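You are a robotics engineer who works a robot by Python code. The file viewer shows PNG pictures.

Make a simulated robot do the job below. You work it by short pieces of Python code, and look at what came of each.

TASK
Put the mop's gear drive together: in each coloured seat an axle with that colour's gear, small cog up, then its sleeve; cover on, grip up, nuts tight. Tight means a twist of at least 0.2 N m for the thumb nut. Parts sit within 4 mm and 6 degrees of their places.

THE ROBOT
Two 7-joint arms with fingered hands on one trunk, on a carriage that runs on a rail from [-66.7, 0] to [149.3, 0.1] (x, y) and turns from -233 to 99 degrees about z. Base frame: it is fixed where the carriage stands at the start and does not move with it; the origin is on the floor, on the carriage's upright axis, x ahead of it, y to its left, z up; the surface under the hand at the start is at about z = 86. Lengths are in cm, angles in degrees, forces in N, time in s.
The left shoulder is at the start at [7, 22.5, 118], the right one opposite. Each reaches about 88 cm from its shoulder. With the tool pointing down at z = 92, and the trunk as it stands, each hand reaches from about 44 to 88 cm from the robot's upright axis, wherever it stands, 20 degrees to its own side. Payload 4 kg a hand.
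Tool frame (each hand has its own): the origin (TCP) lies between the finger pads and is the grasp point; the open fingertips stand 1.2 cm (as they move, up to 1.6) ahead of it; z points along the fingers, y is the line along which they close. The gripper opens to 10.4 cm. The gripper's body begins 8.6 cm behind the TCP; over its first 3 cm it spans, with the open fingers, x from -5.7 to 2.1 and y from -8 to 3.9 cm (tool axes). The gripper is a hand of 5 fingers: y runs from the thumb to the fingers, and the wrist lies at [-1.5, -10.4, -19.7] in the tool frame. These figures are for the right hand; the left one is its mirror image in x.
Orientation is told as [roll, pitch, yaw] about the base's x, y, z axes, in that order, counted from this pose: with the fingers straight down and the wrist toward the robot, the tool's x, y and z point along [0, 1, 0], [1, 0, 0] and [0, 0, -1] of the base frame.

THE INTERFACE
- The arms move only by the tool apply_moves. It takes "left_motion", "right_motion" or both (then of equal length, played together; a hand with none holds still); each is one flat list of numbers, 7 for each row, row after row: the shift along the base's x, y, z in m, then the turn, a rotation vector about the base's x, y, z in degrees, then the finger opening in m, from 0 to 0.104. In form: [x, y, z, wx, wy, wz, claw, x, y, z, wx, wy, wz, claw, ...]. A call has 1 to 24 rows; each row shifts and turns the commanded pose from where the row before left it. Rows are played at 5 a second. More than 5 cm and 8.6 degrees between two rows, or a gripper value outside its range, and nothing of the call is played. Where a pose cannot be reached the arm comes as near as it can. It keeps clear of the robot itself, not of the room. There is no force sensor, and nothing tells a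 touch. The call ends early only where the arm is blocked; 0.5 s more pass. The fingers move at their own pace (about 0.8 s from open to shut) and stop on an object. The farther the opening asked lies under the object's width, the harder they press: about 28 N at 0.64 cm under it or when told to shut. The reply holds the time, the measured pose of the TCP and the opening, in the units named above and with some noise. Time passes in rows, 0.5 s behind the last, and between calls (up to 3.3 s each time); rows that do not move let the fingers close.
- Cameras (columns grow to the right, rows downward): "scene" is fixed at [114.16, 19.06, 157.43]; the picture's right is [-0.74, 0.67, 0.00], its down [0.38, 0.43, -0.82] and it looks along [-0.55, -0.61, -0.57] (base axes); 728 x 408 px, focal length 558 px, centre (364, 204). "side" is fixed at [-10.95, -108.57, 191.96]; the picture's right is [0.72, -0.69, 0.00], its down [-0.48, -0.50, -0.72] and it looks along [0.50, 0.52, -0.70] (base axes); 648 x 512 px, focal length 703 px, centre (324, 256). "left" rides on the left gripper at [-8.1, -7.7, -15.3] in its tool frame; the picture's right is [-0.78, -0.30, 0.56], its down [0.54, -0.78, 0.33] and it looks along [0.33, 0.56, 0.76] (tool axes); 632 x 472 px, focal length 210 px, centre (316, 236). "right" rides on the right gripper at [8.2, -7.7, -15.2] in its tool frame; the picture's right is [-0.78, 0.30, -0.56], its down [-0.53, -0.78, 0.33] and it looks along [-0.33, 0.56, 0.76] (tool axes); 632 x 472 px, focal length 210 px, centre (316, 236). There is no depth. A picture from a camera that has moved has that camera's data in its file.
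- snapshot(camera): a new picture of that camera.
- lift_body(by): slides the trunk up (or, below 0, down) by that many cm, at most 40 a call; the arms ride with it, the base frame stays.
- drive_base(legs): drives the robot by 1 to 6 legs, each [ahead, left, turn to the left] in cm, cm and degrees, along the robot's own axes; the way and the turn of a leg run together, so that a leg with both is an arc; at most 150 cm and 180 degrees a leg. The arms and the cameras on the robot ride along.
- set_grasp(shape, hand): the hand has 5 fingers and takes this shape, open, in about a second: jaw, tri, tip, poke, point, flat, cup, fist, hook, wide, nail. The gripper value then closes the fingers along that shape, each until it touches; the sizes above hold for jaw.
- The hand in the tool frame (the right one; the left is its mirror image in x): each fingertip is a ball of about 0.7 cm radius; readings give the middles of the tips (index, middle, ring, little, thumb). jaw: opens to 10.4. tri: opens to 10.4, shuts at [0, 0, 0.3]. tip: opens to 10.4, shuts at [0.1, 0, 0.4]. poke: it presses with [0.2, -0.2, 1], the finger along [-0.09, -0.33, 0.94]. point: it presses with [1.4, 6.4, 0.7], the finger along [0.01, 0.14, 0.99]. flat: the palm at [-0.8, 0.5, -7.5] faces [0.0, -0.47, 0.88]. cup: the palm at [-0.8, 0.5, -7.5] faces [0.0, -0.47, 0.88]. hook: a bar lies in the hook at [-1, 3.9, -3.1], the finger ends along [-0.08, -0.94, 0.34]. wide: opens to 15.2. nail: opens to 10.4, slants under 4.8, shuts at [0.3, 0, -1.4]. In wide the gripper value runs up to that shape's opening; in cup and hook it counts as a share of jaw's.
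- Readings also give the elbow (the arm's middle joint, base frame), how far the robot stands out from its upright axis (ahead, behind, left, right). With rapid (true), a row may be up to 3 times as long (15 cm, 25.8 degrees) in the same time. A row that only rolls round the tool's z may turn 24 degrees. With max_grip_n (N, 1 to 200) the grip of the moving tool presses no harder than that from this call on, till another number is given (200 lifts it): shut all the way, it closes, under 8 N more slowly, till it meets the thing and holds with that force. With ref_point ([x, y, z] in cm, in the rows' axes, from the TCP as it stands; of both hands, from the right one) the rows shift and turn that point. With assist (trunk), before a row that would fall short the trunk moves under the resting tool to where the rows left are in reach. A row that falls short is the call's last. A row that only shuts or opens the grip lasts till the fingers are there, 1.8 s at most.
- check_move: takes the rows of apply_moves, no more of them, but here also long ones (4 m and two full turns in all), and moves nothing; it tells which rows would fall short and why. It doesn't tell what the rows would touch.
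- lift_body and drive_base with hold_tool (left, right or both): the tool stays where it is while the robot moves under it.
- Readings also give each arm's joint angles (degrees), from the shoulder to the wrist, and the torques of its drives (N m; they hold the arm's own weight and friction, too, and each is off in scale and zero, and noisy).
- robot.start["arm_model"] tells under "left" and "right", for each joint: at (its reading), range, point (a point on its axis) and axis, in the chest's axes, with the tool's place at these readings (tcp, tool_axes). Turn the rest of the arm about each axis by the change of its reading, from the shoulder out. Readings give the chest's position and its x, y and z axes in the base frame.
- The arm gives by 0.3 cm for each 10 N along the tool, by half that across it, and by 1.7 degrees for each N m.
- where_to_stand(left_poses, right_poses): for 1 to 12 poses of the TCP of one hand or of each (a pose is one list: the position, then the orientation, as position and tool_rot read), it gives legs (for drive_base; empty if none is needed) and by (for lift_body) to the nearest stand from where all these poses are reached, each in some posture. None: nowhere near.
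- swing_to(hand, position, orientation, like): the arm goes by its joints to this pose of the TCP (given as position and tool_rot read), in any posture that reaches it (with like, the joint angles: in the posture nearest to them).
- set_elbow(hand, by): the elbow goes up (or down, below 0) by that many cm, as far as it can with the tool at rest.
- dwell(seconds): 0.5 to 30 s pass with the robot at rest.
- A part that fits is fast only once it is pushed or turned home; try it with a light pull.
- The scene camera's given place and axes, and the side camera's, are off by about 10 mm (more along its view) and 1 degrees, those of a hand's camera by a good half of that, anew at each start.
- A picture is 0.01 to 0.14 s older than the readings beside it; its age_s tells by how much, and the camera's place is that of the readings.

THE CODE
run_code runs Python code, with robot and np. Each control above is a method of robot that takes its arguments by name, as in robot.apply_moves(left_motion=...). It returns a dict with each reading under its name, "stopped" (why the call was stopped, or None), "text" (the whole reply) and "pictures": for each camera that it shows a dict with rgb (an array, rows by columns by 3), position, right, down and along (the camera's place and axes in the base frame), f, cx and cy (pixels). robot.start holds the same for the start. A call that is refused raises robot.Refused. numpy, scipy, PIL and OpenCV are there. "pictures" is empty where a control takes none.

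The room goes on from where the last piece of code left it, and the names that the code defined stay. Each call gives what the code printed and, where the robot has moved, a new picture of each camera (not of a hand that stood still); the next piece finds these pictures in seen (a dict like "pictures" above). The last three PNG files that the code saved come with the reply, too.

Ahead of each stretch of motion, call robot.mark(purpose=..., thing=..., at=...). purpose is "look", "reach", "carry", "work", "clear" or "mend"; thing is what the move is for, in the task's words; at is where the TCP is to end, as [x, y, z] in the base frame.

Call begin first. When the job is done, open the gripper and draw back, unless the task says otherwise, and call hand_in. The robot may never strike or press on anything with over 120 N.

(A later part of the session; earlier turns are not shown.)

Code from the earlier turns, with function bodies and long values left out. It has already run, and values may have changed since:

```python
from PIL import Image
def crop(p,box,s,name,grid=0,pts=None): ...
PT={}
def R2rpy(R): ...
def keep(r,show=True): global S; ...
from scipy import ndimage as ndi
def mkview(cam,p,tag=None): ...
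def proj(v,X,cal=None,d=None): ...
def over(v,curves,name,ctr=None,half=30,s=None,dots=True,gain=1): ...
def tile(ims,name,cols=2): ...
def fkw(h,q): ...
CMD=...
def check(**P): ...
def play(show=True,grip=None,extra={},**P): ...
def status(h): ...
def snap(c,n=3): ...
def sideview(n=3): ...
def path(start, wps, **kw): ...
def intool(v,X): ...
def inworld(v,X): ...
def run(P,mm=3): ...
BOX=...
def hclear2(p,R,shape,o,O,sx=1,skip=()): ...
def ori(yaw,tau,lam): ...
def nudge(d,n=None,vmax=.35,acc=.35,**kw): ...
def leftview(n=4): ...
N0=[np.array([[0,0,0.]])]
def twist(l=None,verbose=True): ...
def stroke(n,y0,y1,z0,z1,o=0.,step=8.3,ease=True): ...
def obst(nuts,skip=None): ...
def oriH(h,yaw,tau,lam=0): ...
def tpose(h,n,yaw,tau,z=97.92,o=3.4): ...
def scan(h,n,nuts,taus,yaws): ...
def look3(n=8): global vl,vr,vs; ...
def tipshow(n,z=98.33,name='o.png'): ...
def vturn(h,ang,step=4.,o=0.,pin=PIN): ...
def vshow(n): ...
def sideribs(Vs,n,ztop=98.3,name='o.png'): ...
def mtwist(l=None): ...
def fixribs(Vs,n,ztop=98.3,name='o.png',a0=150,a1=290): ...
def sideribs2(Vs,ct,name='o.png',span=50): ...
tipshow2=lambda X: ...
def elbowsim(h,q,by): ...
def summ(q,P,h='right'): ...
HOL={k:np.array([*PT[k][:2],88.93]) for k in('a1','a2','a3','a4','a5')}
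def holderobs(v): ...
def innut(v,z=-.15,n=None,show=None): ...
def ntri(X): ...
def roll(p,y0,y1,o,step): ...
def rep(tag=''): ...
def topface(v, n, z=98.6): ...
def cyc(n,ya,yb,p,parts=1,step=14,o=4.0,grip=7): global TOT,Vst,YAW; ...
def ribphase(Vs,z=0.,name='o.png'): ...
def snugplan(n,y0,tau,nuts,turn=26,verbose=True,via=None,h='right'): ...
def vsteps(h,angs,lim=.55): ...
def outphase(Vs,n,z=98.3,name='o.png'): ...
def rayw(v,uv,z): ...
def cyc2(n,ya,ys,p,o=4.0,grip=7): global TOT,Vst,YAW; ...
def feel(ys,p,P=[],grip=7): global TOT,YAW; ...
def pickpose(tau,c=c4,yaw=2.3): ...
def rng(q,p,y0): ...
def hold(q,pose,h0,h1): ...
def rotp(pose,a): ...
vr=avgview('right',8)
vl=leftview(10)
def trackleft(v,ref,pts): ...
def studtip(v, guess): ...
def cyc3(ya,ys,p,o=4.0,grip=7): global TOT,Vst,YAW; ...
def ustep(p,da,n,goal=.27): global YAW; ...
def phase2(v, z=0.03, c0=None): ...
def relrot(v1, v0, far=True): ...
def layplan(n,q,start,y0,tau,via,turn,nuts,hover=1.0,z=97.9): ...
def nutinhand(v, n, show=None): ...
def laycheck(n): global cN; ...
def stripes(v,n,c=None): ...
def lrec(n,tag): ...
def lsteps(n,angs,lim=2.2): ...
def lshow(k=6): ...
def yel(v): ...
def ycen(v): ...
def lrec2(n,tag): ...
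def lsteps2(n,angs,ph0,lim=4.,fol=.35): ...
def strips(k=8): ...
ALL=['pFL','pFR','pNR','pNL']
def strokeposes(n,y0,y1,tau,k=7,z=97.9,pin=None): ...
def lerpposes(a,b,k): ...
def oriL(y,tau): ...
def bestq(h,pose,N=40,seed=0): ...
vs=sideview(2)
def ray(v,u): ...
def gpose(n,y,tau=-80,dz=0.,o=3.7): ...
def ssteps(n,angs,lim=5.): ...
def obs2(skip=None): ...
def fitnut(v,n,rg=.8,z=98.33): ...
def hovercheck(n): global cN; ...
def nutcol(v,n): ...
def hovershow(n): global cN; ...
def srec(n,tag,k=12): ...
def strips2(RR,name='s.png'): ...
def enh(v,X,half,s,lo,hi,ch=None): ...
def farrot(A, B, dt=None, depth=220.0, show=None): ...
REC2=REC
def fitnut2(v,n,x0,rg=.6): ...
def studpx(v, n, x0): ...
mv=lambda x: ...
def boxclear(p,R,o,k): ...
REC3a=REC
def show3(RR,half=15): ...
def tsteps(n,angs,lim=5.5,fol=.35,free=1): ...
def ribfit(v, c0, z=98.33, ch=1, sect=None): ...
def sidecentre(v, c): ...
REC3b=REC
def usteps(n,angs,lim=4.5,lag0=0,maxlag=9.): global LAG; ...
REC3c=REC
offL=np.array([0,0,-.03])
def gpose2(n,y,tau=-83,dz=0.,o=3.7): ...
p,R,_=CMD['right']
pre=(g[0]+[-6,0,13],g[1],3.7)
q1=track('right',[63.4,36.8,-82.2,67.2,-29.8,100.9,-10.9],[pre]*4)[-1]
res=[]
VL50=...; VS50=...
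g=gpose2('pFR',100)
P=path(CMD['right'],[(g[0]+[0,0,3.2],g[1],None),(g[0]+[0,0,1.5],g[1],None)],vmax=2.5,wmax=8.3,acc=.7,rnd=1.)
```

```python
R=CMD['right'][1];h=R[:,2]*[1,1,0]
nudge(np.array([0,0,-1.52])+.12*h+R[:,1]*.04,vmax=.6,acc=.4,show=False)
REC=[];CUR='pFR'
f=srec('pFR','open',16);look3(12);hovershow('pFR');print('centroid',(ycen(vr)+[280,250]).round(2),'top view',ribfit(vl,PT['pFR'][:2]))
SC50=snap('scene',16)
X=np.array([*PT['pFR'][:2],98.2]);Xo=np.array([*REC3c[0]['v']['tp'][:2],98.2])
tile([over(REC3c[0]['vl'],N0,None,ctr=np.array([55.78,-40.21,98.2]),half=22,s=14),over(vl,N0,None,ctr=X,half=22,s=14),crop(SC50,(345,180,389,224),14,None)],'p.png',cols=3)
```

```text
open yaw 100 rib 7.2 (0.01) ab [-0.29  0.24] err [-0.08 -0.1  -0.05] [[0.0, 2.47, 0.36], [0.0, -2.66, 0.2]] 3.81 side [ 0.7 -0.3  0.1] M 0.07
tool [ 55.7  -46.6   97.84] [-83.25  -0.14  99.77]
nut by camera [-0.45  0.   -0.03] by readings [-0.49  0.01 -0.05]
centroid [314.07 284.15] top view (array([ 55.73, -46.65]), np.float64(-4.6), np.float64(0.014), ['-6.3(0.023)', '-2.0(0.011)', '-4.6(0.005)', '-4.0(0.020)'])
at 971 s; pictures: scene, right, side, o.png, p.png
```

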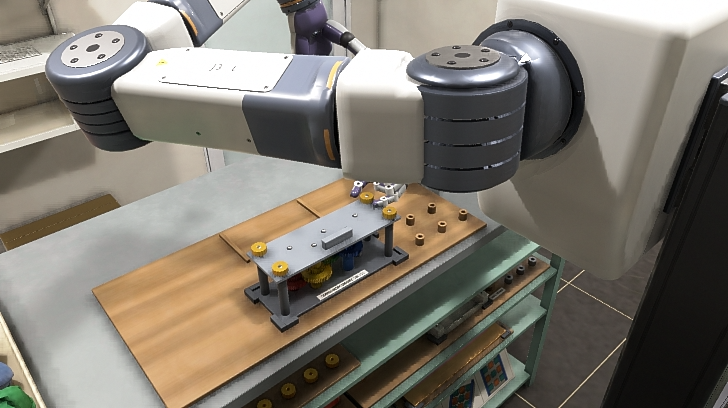

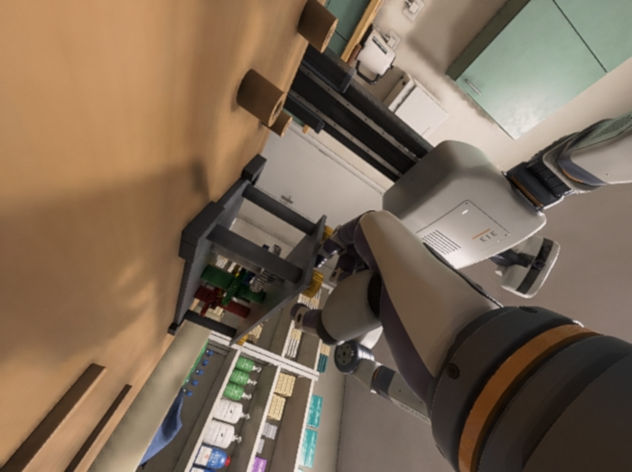

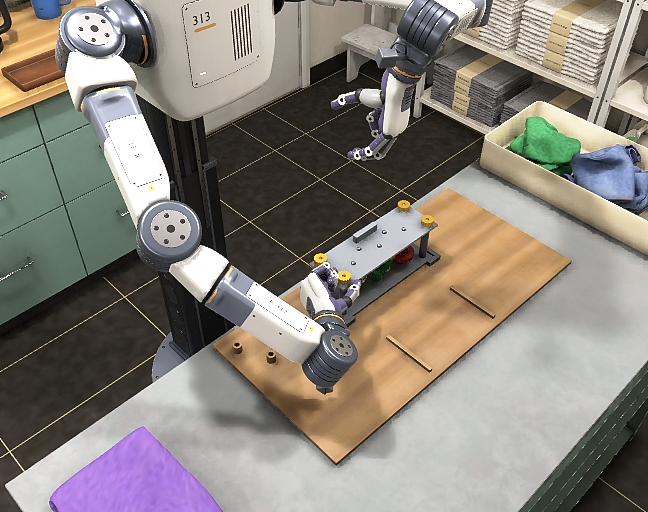

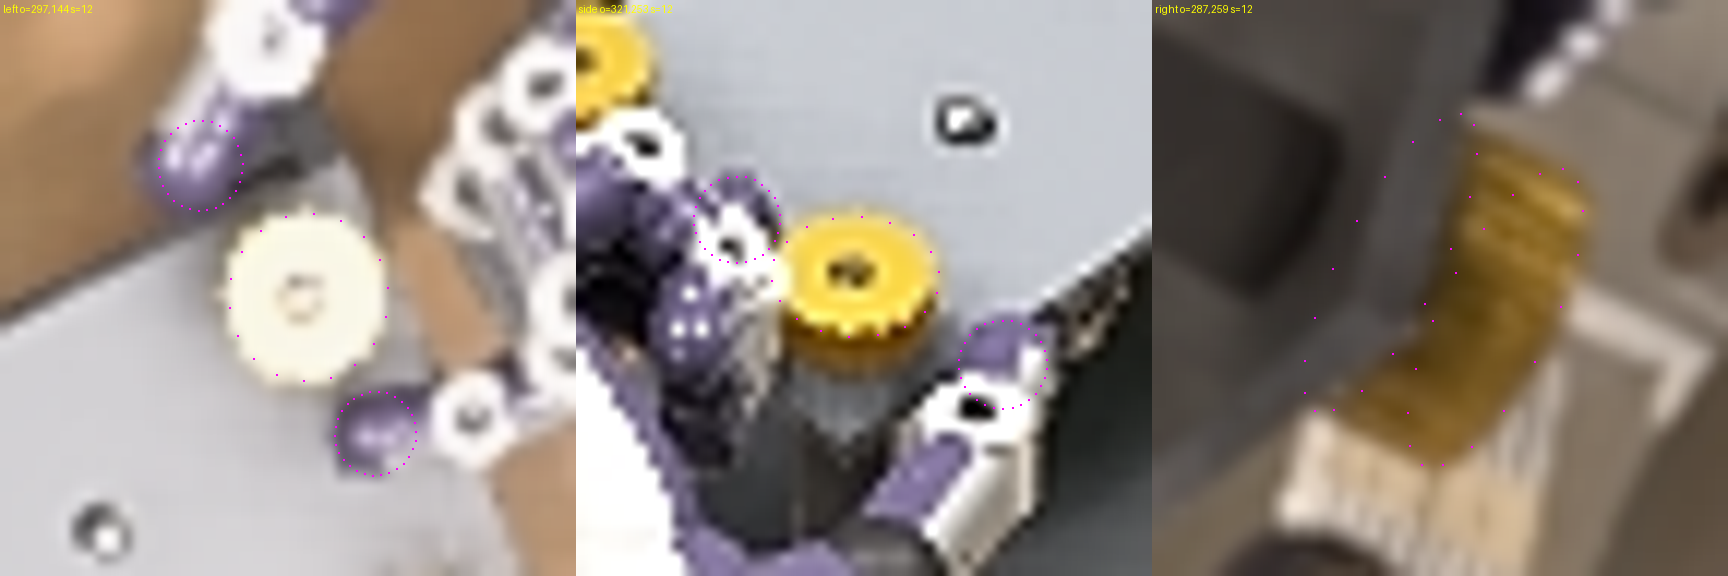

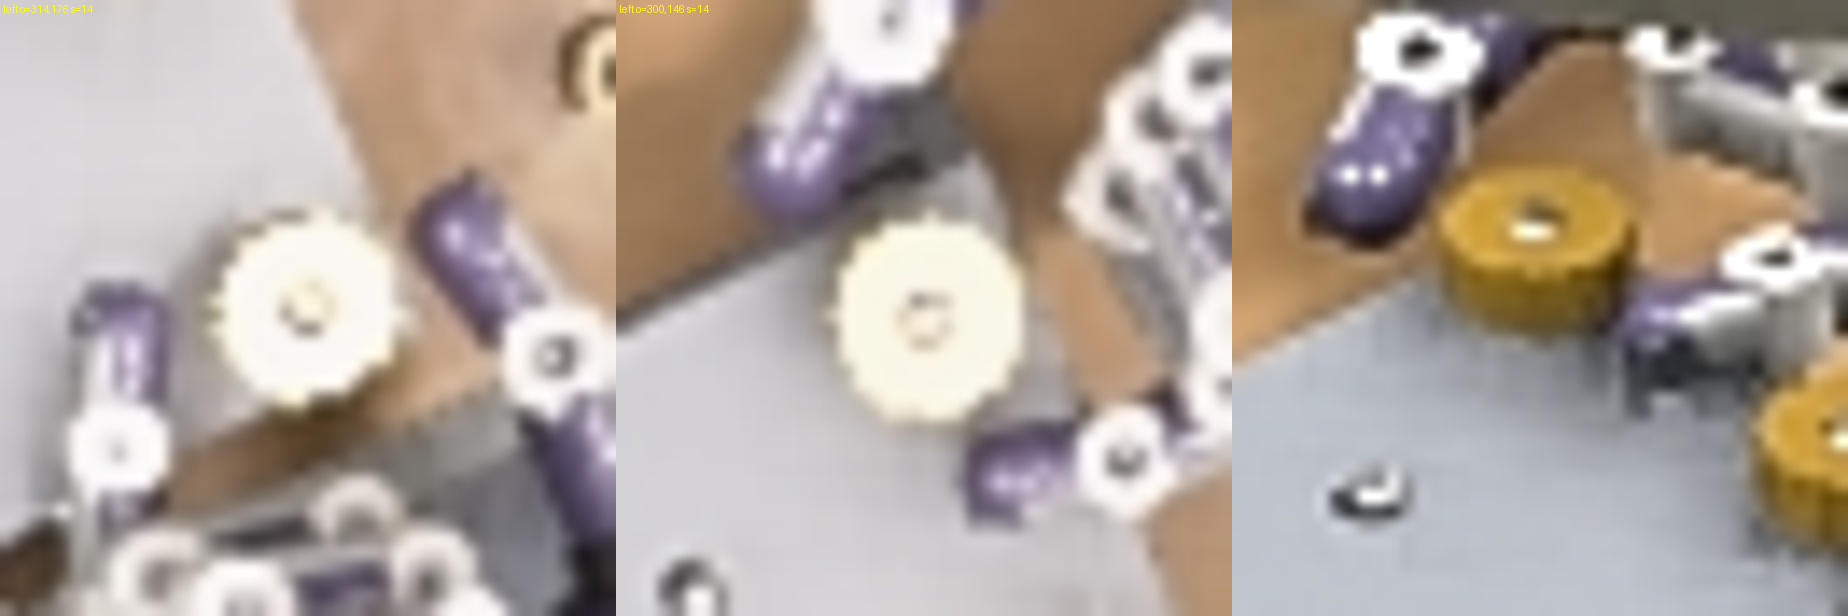

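```python
def onz(v,u,z): t,d=ray(v,u);return t+d*(z-t[2])/d[2]
def cmp(v,o,s,iD,tI,nc):
    f=lambda u:(o[0]+u[0]/s,o[1]+u[1]/s)
    a,b,c=onz(v,f(iD),98.65),onz(v,f(tI),98.65),onz(v,f(nc),98.33);y=(a-b)[:2];L=np.linalg.norm(y);y/=L;z=np.array([y[1],-y[0]]);d=(c-(a+b)/2)[:2]
    print('span %.2f'%L,'heading %.1f'%np.degrees(np.arctan2(y[1],y[0])),'nut toward index %.2f, ahead %.2f'%(d@y,d@z),c.round(2))
cmp(REC3c[0]['vl'],(314,176),14,(118,450),(553,356),(308,308))
cmp(vl,(300,146),14,(1124-616,460),(890-616,20),(926-616,320))
```

```text
span 6.55 heading -15.4 nut toward index 0.12, ahead 1.40 [ 55.78 -40.26  98.33]
span 6.64 heading 93.5 nut toward index 0.28, ahead 1.46 [ 55.81 -46.66  98.33]
at 971 s; pictures: none, as the robot has not moved
```

```python
robot.mark(purpose='work',thing='thumb nut',at=[55.75,-46.6,97.8])
p,R,_=CMD['right'];p=p+R[:,2]*[1,1,0]*.08+R[:,1]*.13+[0,0,-.05]
play(right=[(p,R,0.),(p,R,0.),(p,R,0.)],grip=20,show=False)
def srec(n,tag,k=12):
    ph,f=lrec2(n,tag);REC[-1]['vs']=sideview(k);REC[-1]['vl']=leftview(k);REC[-1]['sc']=snap('scene',24);return f
REC[0]['sc']=SC50
f=srec('pFR','shut');X=np.array([*PT['pFR'][:2],98.2])
SREF2=studpx(VS50,'pFL',(0,0));v=REC[-1]['v'];print(intool(v,nutcol(v,'pFR')).round(2),intool(v,[*PT['pFR'][:2],98.33]).round(2),(studpx(REC[-1]['vs'],'pFL',(0,0))-SREF2).round(2))
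def scrgb(r): return r['sc']['rgb'] if isinstance(r['sc'],dict) else r['sc']
def show4(RR):
    tile([enh(r['vl'],X,15,10,0,255) for r in RR]+[enh(r['vs'],X,10,15,0,255) for r in RR]+[Image.fromarray(np.clip(scrgb(r)[189:209,357:377].astype(float)*1.5,0,255).astype(np.uint8)).resize((300,300),Image.LANCZOS) for r in RR]+[Image.fromarray(np.clip(r['v']['rgb'][266:301,296:331].astype(float)*2,0,255).astype(np.uint8)).resize((300,300),Image.LANCZOS) for r in RR],'o.png',cols=len(RR))
show4(REC)
```

```text
shut yaw 100 rib 22.3 (0.00) ab [-0.22  0.06] err [-0.39 -0.13  0.02] [[-0.01, 1.52, 0.48], [0.09, -1.82, 0.34]] 1.43 side [ 1.  -3.2  1.6] M 0.77
[-0.59 -0.16  0.73] [-0.61 -0.06  0.68] [1.26 0.33]
at 975 s; pictures: scene, right, side, o.png
```

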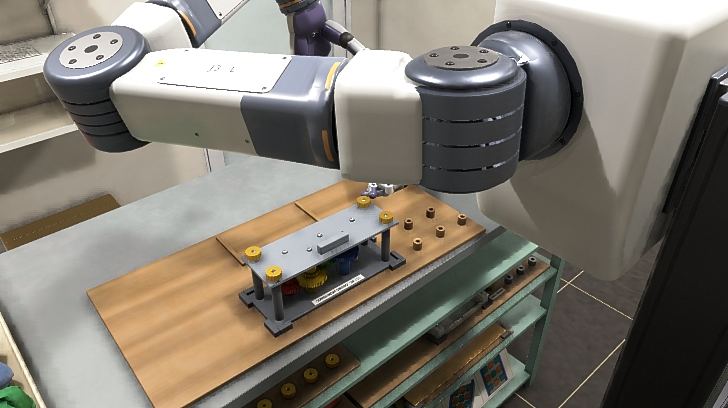

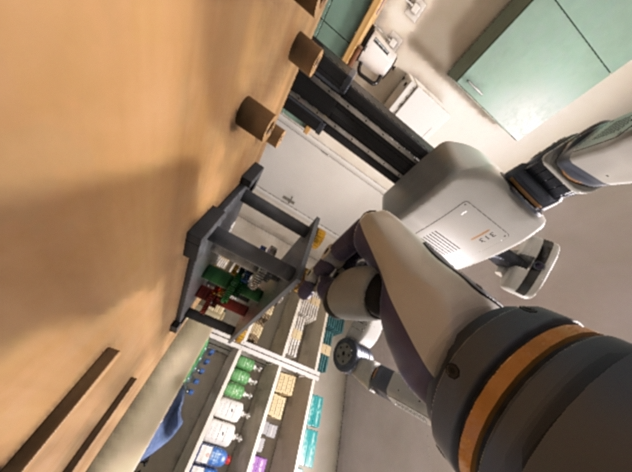

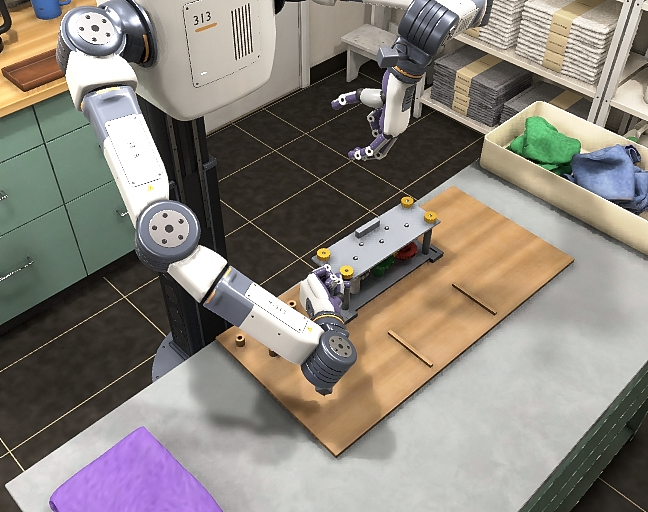

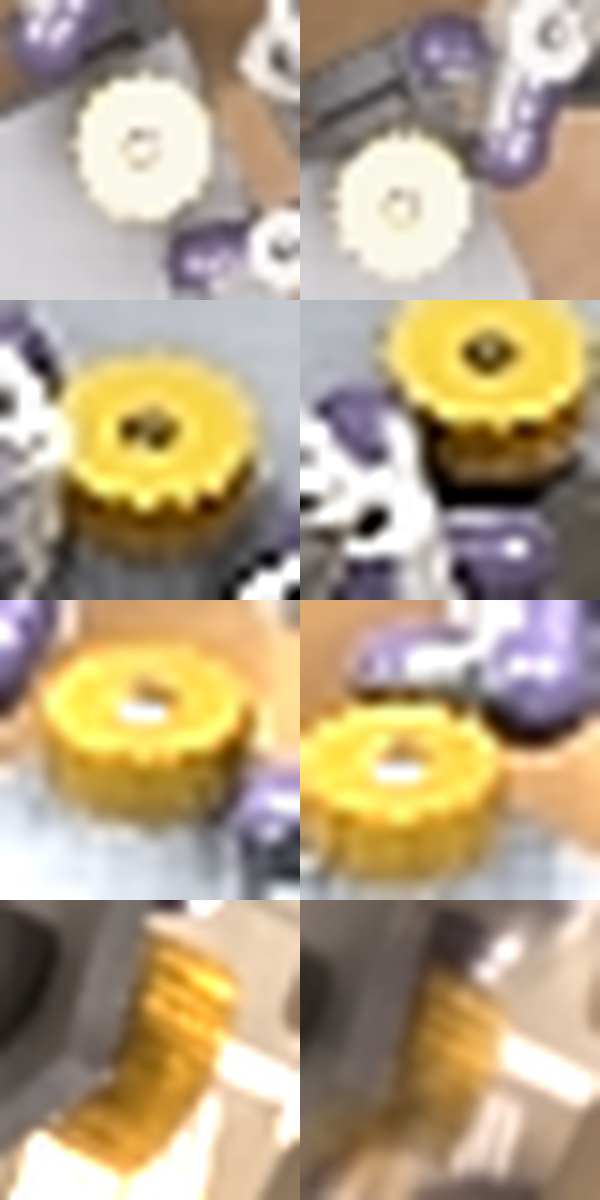

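```python
robot.mark(purpose='mend',thing='thumb nut',at=[53.8,-46.9,99.8])
p,R,_=CMD['right'];h=R[:,2]*[1,1,0];h/=np.linalg.norm(h)
P=[(p-.7*h,R,0.),(p-1.6*h,R,0.),(p-2.*h+[0,0,.5],R,3.7),(p-2.*h+[0,0,1.4],R,3.7),(p-1.8*h+[0,0,2.],R,3.7)]
print(check(right=P)[:22]);play(right=P);look3(16);sc=snap('scene',16)
SH={}
for n,x0 in(('pFL',(1.26,.33)),('pFR',(1.2,.8)),('pNR',(1.3,.8)),('pNL',(1.35,.33))):
    SH[n]=studpx(vs,n,x0)-studpx(VS50,n,(0,0));print(n,'side',SH[n].round(2),'left',(studpx(vl,n,x0)-studpx(VL50,n,(0,0))).round(2) if n in('pFR','pNR') else '')
print(ribfit(vl,PT['pFR'][:2]+[1.2,.8]))
tile([over(vl,N0,None,ctr=np.array([57.,-43,98]),half=40,s=7),over(vs,N0,None,ctr=np.array([57.,-43,97]),half=28,s=10),crop(sc,(345,175,415,245),8,None)],'o.png',cols=3)
```

```text
every row is in reach

t 976.1 right pos [ 53.33 -47.24 100.07] err [-0.67 -0.52  0.27] rot [-82.8, 0.3, 99.5] rerr [-0.33  0.15 -0.5 ] open 3.64 
  tips [[-0.04, 2.57, 0.4], [-0.94, -0.41, -4.7], [-2.47, -0.75, -5.53], [-3.71, -0.87, -6.29], [-0.01, -2.62, 0.31]] 
  q [55.1, 20.5, -80.3, 43.0, -36.4, 107.0, -25.0] tau [19.41, 0.43, 3.65, 0.62, 1.01, 0.49, 0.07]
tool [ 53.36 -47.29  99.83] [-82.88   0.4   99.47]
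pFL side [1.28 0.31] left 
pFR side [1.31 0.62] left [1.34 0.58]
pNR side [1.5  0.25] left [1.4 0.6]
pNL side [1.4 0.3] left 
(array([ 57.08, -46.07]), np.float64(6.5), np.float64(0.013), ['6.8(0.022)', '7.9(0.024)', '3.9(0.013)', '1.1(0.005)'])
at 976 s; pictures: scene, right, side, o.png
```

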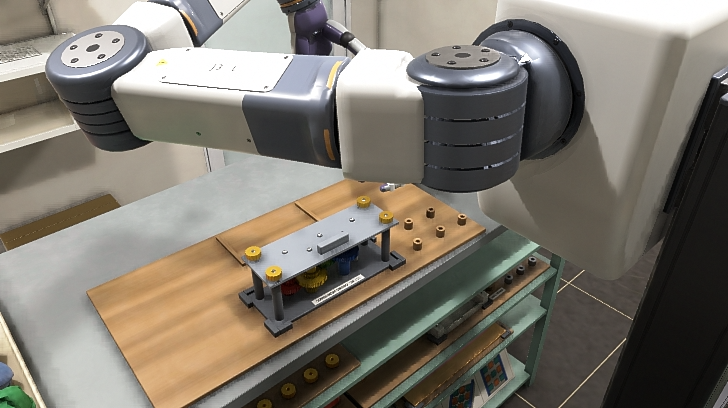

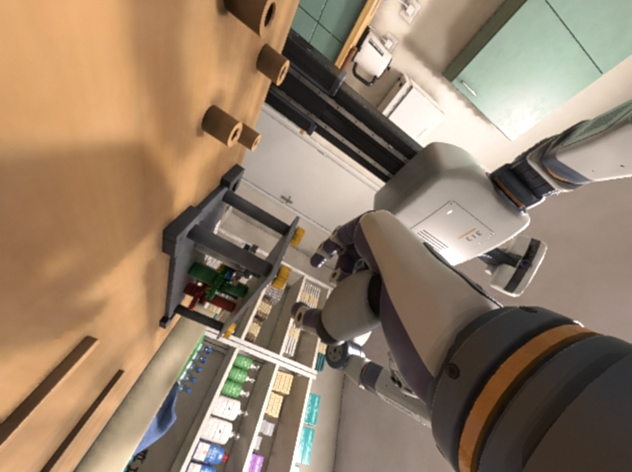

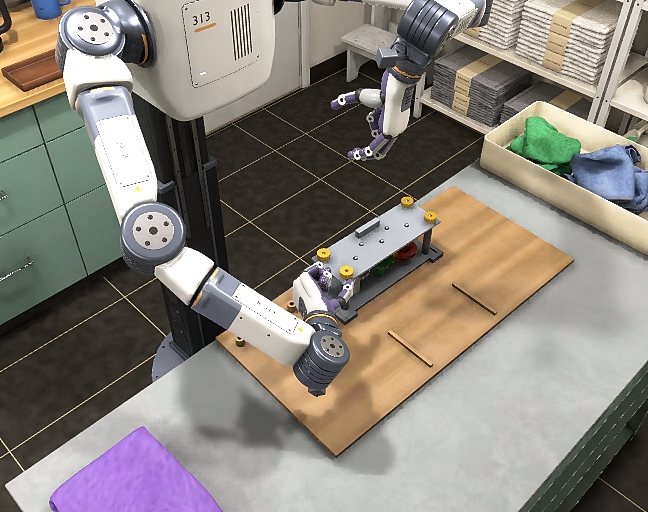

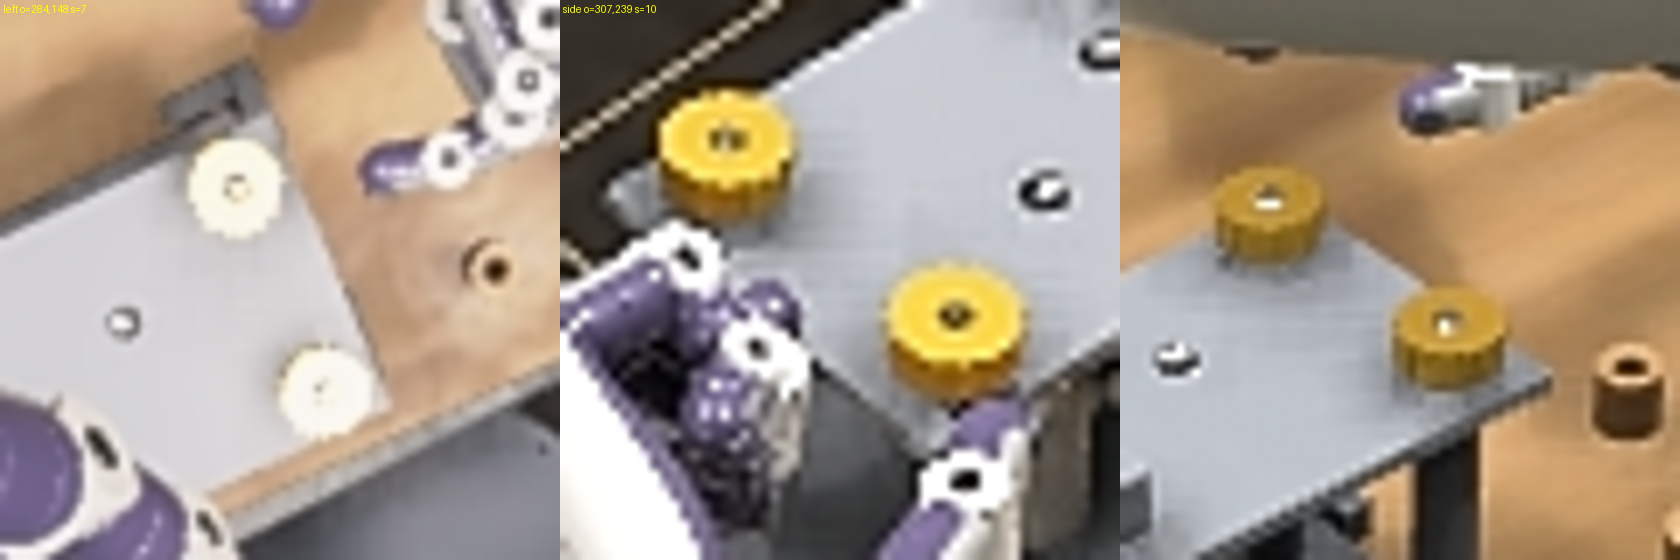

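```python
for n,d in(('pFL',(1.28,.31)),('pFR',(1.33,.6)),('pNR',(1.4,.6)),('pNL',(1.38,.3))): PT[n]=PT[n]+[*d,0]
for k in BOX:
    if k!='table': x0,x1,y0,y1,z=BOX[k];BOX[k]=(x0+1.45,x1+1.45,y0+.6,y1+.6,z)
for k in HOL: HOL[k]=HOL[k]+[1.45,.8,0]
for k in list(PT):
    if k not in ALL and (k[0] in 'sa') and len(k)==2: PT[k]=PT[k]+[1.45,.45,0]
VS60=vs;VL60=vl;SC60=sc;REC2b=REC
offL=vr['tp']-CMD['right'][0];print('offset',offL.round(2),'side force',twist(None,False)[1].round(1))
TOP=np.array([-.47,0,-.15])
g=gpose2('pFR',100);p,R,_=CMD['right']
P=path(CMD['right'],[(g[0]+[0,0,1.8],g[1],None)],vmax=1.3,wmax=8.3,acc=.6)
print(min(hclear2(p+offL,R,'tip',o,obs2(),1)[:2] for p,R,o in P),check(right=P)[:22])
robot.mark(purpose='mend',thing='thumb nut',at=[57.1,-46.0,97.8])
play(right=P);look3(14);hovershow('pFR')
```

```text
offset [-0.64 -0.57  0.03] side force [-0.2  0.1 -0. ]
(0.99, 'pFRn') every row is in reach

t 977.5 right pos [ 57.12 -45.89  99.87] err [-0.64 -0.49  0.26] rot [-82.8, 0.3, 99.6] rerr [-0.33  0.15 -0.4 ] open 3.67 
  tips [[-0.04, 2.57, 0.4], [-0.94, -0.41, -4.7], [-2.47, -0.75, -5.53], [-3.68, -0.89, -6.15], [-0.01, -2.62, 0.31]] 
  q [53.8, 19.2, -80.0, 47.7, -36.6, 101.7, -22.4] tau [19.11, 0.57, 3.87, 2.11, 0.98, 0.38, 0.2]
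tool [ 57.02 -46.04  99.67] [-83.01   0.42  99.5 ]
nut by camera [ 1.42 -0.05  0.26] by readings [1.33 0.05 0.18]
at 977 s; pictures: scene, right, side, o.png
```

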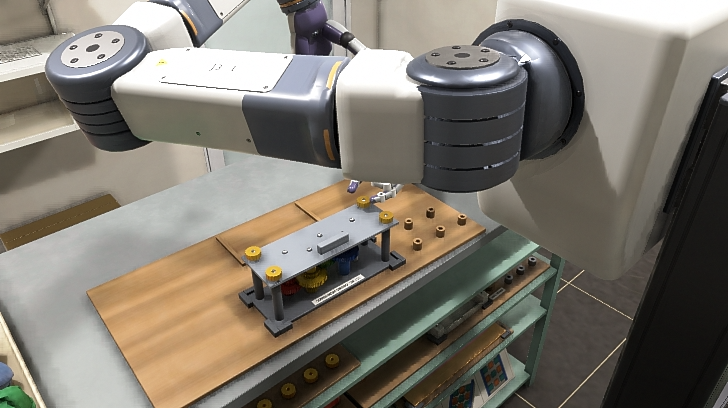

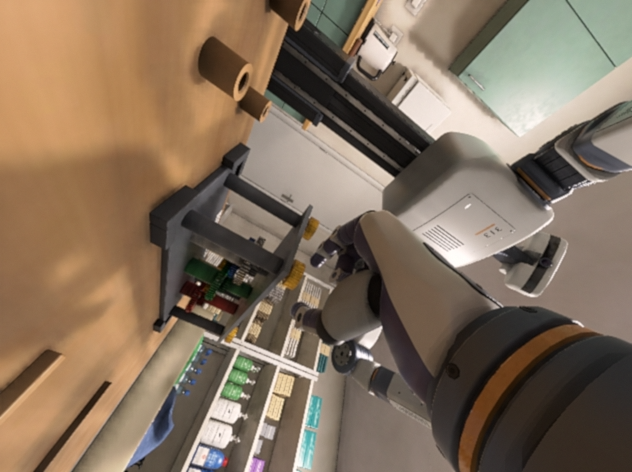

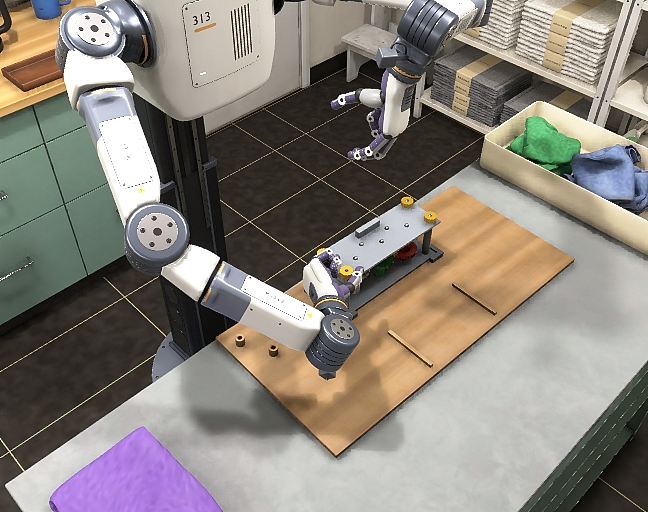

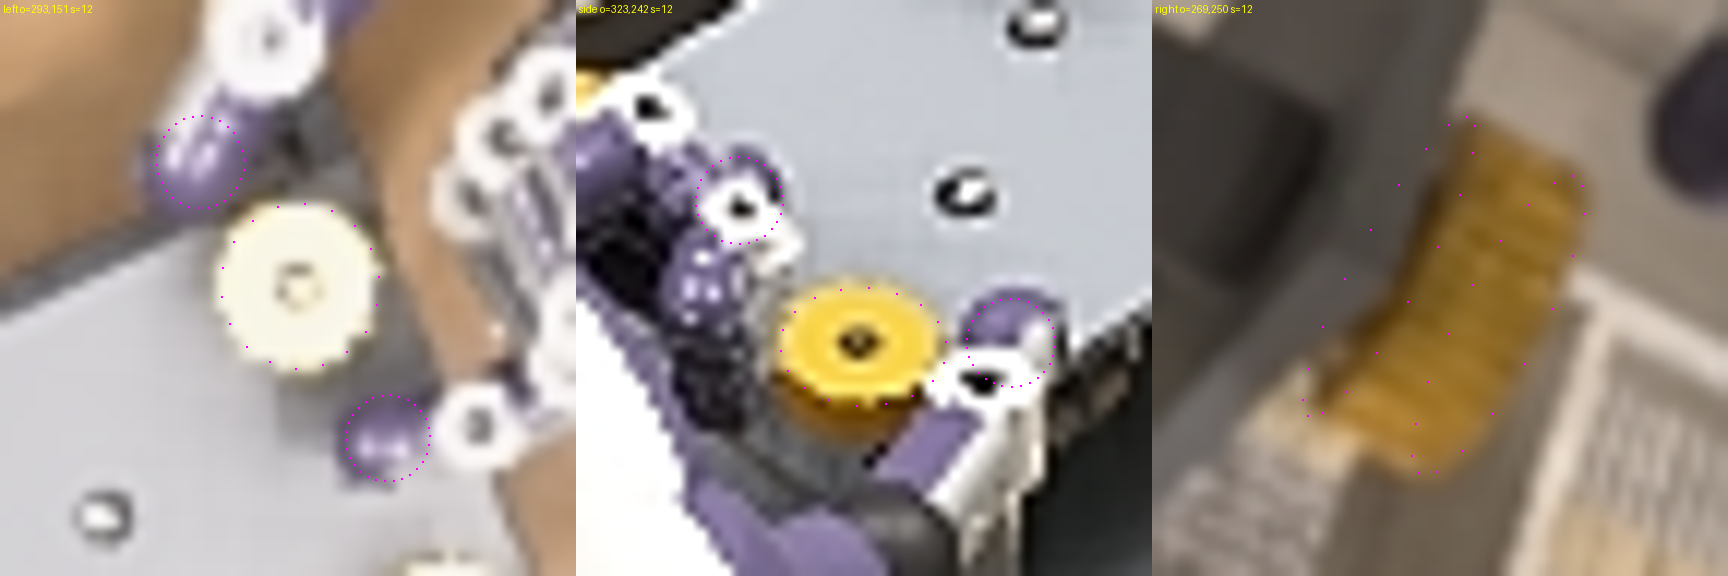

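```python
def disc(v,u0):
    g=v['rgb'].astype(float).mean(-1);u=np.array(u0,float);a=np.radians(np.arange(0,360,15));best=None
    for st,rg in((.25,2.5),(.05,.3)):
        for dx in np.arange(-rg,rg+.001,st)+u[0]:
            for dy in np.arange(-rg,rg+.001,st)+u[1]:
                f=lambda r:ndi.map_coordinates(g,[dy-.5+r*np.sin(a),dx-.5+r*np.cos(a)],order=1).mean()
                s=f(2.3)+f(3.0)-f(.3)-f(.9)
                if best is None or s>best[0]: best=(s,dx,dy)
        u=np.array(best[1:])
    return u
def depth(vl_,v,n0):
    out=[]
    for X_ in((-.55,3.3,-1.1),(-.75,-3.35,-1.3)):
        W=inworld(v,np.array(X_));u=disc(vl_,proj(vl_,W).reshape(2));out.append(onz(vl_,u,W[2]))
    a,b=out;c=ribfit(vl_,n0)[0];y=(a-b)[:2];L=np.linalg.norm(y);y/=L;z=np.array([y[1],-y[0]]);d=c-((a+b)/2)[:2]
    zt=v['tR'][:2,2]/np.linalg.norm(v['tR'][:2,2]);yt=v['tR'][:2,1]
    return 'span %.2f skew %.1f | toward index %.2f ahead %.2f | discs in tool %s'%(L,np.degrees(np.arctan2(np.cross(yt,y),yt@y)),d@yt,d@zt,intool(v,np.array(out)).round(2).tolist())
for nm,r,n0,adj,res_ in(('2a',REC2[0],(54.78,-46.9),+.08,'held, slid'),('3a',REC3a[0],(54.76,-40.48),0,'out in step 2'),('3b',REC3b[0],(56.13,-40.26),0,'too deep'),('3c',REC3c[0],(55.83,-40.21),-.07,'good'),('2b',REC2b[0],(55.73,-46.65),-.08,'out at once')):
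    print(nm,depth(r['vl'],r['v'],n0),'then',adj,res_)
print('now',depth(vl,vr,PT['pFR'][:2]))
```

```text
2a span 6.81 skew -6.0 | toward index 0.08 ahead 1.27 | discs in tool [[-0.55, 3.32, -1.11], [-0.63, -3.46, -1.86]] then 0.08 held, slid
3a span 6.70 skew -5.8 | toward index 0.10 ahead 1.48 | discs in tool [[-0.55, 3.32, -1.1], [-0.66, -3.34, -1.81]] then 0 out in step 2
3b span 6.28 skew 2.5 | toward index 0.12 ahead 1.50 | discs in tool [[-0.41, 3.16, -1.92], [-0.68, -3.12, -1.69]] then 0 too deep
3c span 6.22 skew 2.0 | toward index 0.28 ahead 1.79 | discs in tool [[-0.46, 2.91, -1.84], [-0.71, -3.31, -1.65]] then -0.07 good
2b span 6.72 skew -6.3 | toward index 0.08 ahead 1.39 | discs in tool [[-0.55, 3.2, -1.07], [-0.69, -3.47, -1.83]] then -0.08 out at once
now span 6.68 skew -5.8 | toward index -0.03 ahead 1.34 | discs in tool [[-0.56, 3.32, -1.02], [-0.7, -3.32, -1.73]]
at 977 s; pictures: none, as the robot has not moved
```

```python
R=CMD['right'][1];h=R[:,2]*[1,1,0]
nudge(np.array([0,0,-1.81])+.12*h-R[:,1]*.05,vmax=.7,acc=.4,show=False)
REC=[];X=np.array([*PT['pFR'][:2],98.2]);SREF2=studpx(VS60,'pFL',(0,0))
UC=proj(mkview('scene',SC60),X).reshape(2).round().astype(int);print(UC)
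def show4(RR):
    tile([enh(r['vl'],X,15,10,0,255) for r in RR]+[enh(r['vs'],X,10,15,0,255) for r in RR]+[Image.fromarray(np.clip(scrgb(r)[UC[1]-10:UC[1]+10,UC[0]-10:UC[0]+10].astype(float)*1.3,0,255).astype(np.uint8)).resize((300,300),Image.LANCZOS) for r in RR]+[Image.fromarray(np.clip(r['v']['rgb'][266:301,296:331].astype(float)*2,0,255).astype(np.uint8)).resize((300,300),Image.LANCZOS) for r in RR],'o.png',cols=len(RR))
def state(tag):
    f=srec('pFR',tag,10);r=REC[-1];v=r['v'];r['top']=intool(v,nutcol(v,'pFR'));r['M']=mtwist();r['mv']=studpx(r['vs'],'pFL',(0,0))-SREF2
    print('    nut top',r['top'].round(2),'by readings',intool(v,[*PT['pFR'][:2],98.33]).round(2),'drive moved',r['mv'].round(2),'top view',ribfit(r['vl'],PT['pFR'][:2])[:3]);return f
f=state('open');print(depth(REC[0]['vl'],REC[0]['v'],PT['pFR'][:2]))
show4(REC)
```

```text
[363 200]
open yaw 100 rib 7.6 (0.01) ab [-0.3   0.07] err [-0.78 -0.42  0.16] [[-0.04, 2.57, 0.4], [-0.01, -2.62, 0.31]] 3.67 side [ 0.2 -0.  -0. ] M 0.00
    nut top [-0.26 -0.02 -0.16] by readings [-0.41  0.   -0.25] drive moved [ 0. -0.] top view (array([ 57.06, -46.06]), np.float64(5.6), np.float64(0.011))
span 6.67 skew -6.3 | toward index 0.01 ahead 1.26 | discs in tool [[-0.54, 3.23, -1.15], [-0.68, -3.4, -1.9]]
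at 979 s; pictures: scene, right, side, o.png
```

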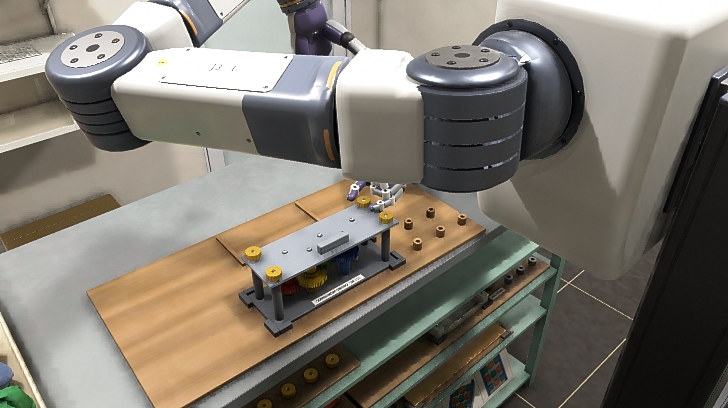

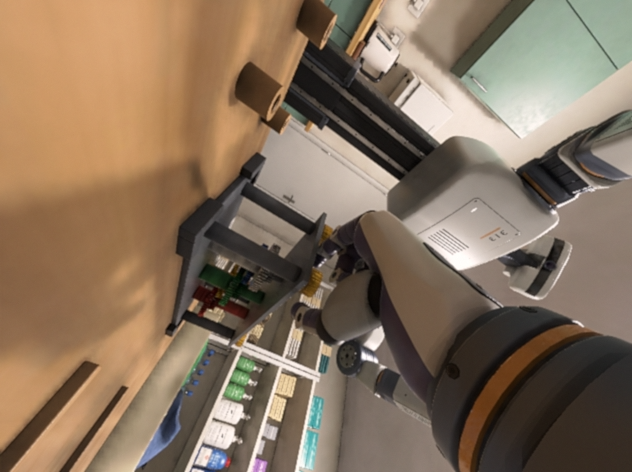

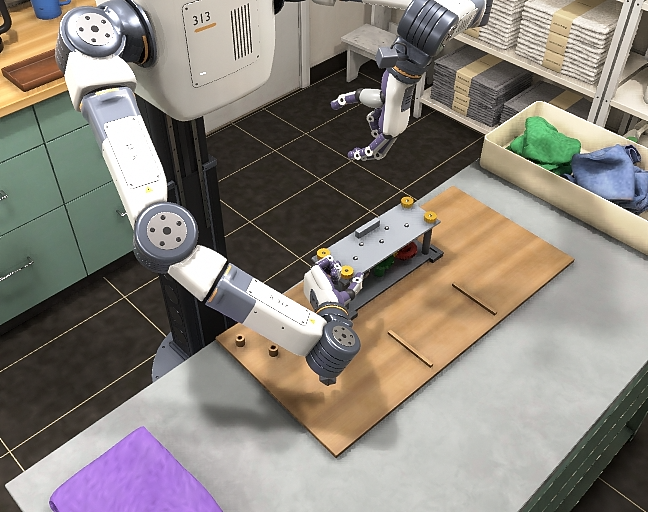

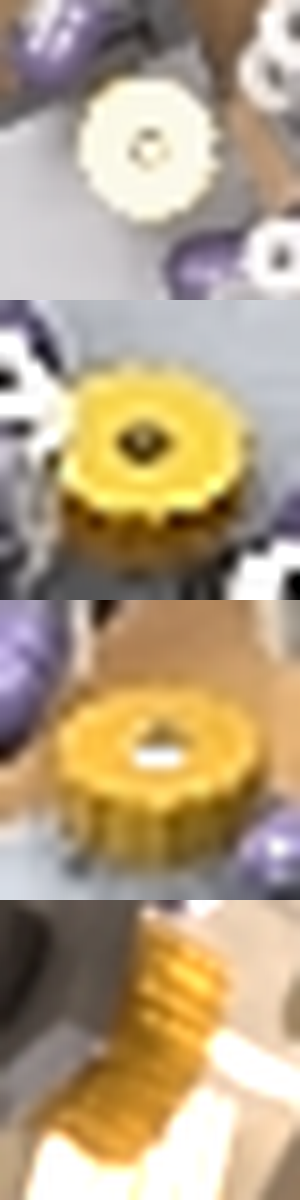

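```python
robot.mark(purpose='work',thing='thumb nut',at=[57.1,-46.0,97.8])
p,R,_=CMD['right'];p=p+[0,0,-.08]
play(right=[(p,R,0.),(p,R,0.)],grip=10,show=False);f=state('10 N')
T=np.array(S['right_fingertips'])[[0,4]]
if REC[-1]['M']<.12 and REC[-1]['top'][2]<0 and np.linalg.norm(REC[-1]['mv'])<.08:
    play(right=[(p,R,0.),(p,R,0.)],grip=15,show=False);f=state('15 N')
show4(REC)
```

```text
10 N yaw 100 rib 21.2 (0.01) ab [-0.39  0.23] err [-0.63 -0.4   0.26] [[-0.02, 1.5, 0.39], [-0.01, -1.77, 0.25]] 1.91 side [ 0.2 -0.3  0.2] M 0.09
    nut top [-0.38  0.02 -0.26] by readings [-0.48  0.06 -0.34] drive moved [-0.02 -0.02] top view (array([ 57.06, -46.13]), np.float64(3.8), np.float64(0.011))
15 N yaw 100 rib 19.0 (0.02) ab [-0.56  0.24] err [-0.62 -0.44  0.25] [[0.16, 1.07, 0.31], [0.04, -1.33, 0.2]] 1.6 side [ 0.1 -0.2  0.1] M 0.06
    nut top [-0.38  0.18 -0.32] by readings [-0.49  0.1  -0.35] drive moved [-0.05 -0.04] top view (array([ 57.04, -46.1 ]), np.float64(5.5), np.float64(0.005))
at 981 s; pictures: scene, right, side, o.png
```

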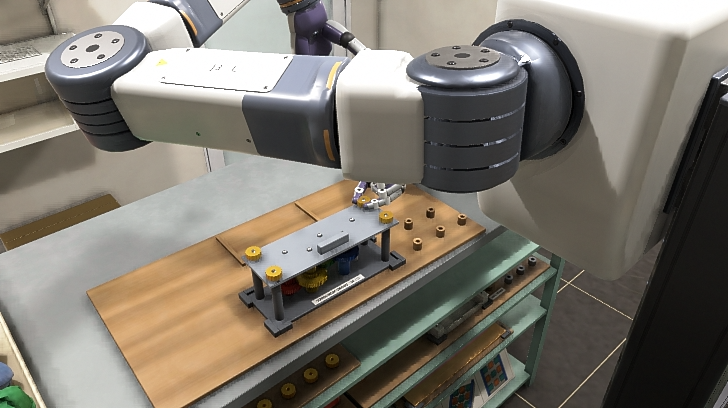

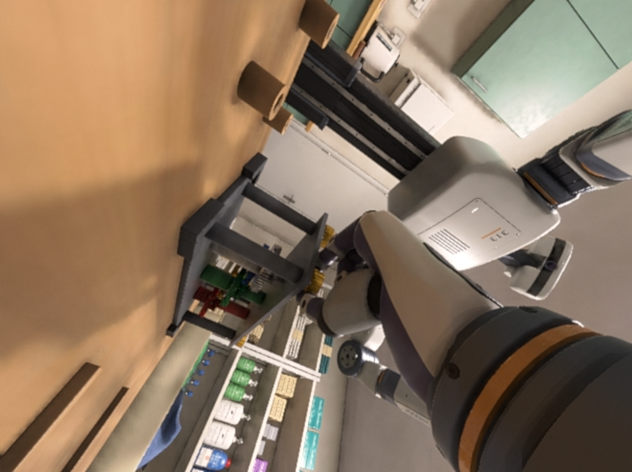

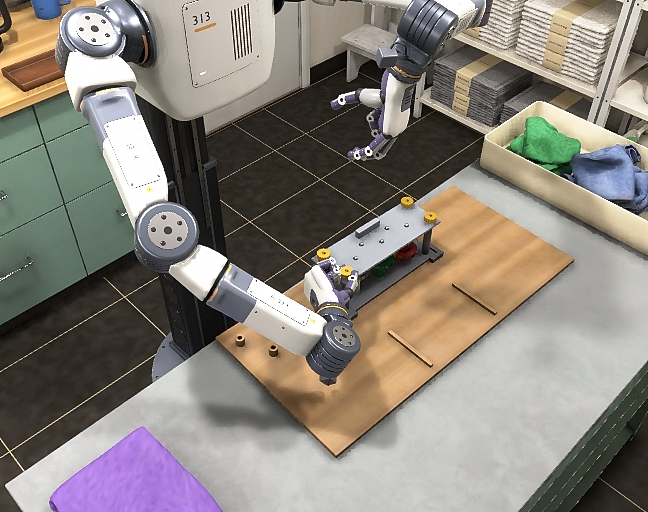

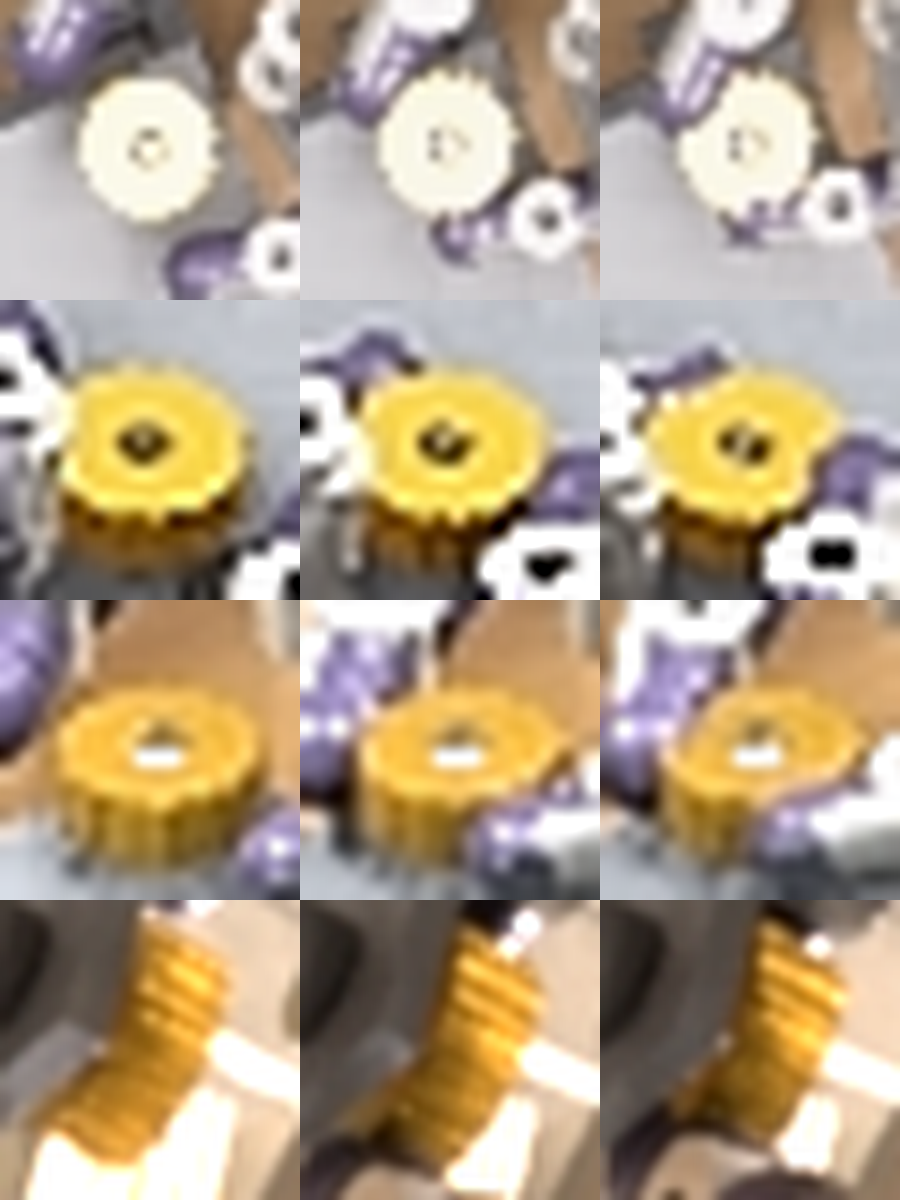

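```python
PIVOT=np.array([.03,.05,-.2])
def wsteps(angs,lim=3.5):
    for a in angs:
        play(right=vturn('right',a,step=2.1,pin=PIVOT),show=False);f=state('turn');T=np.array(S['right_fingertips'])[[0,4]];r=REC[-1]
        if np.linalg.norm(f)>lim or T[0,1]-T[1,1]<2.0 or np.abs(T[:,0]).max()>.5 or T[1,0]-r['top'][0]<.15 or np.linalg.norm(r['mv'])>.15 or r['M']>.35: print('stop');return False
    return True
wsteps([4,4]);show4(REC[-4:]);strips2(REC)
```

```text
turn yaw 96 rib 21.8 (0.03) ab [-0.59  0.24] err [-0.58 -0.38  0.17] [[0.1, 1.14, 0.43], [0.04, -1.33, 0.2]] 1.52 side [-0.1  0.1 -0. ] M -0.00
    nut top [-0.44 -0.07 -0.19] by readings [-0.44  0.2  -0.32] drive moved [-0.04 -0.04] top view (array([ 57.07, -46.1 ]), np.float64(-3.0), np.float64(0.01))
turn yaw 92 rib 3.6 (0.03) ab [-0.6   0.26] err [-0.56 -0.38  0.16] [[0.06, 1.07, 0.28], [0.04, -1.33, 0.2]] 1.52 side [ 0.4 -0.2  0.1] M 0.04
    nut top [-0.4  -0.13 -0.27] by readings [-0.6  -0.   -0.44] drive moved [-0.02 -0.05] top view (array([ 57.07, -46.11]), np.float64(-6.3), np.float64(0.01))
at 982 s; pictures: scene, right, side, o.png, s.png
```

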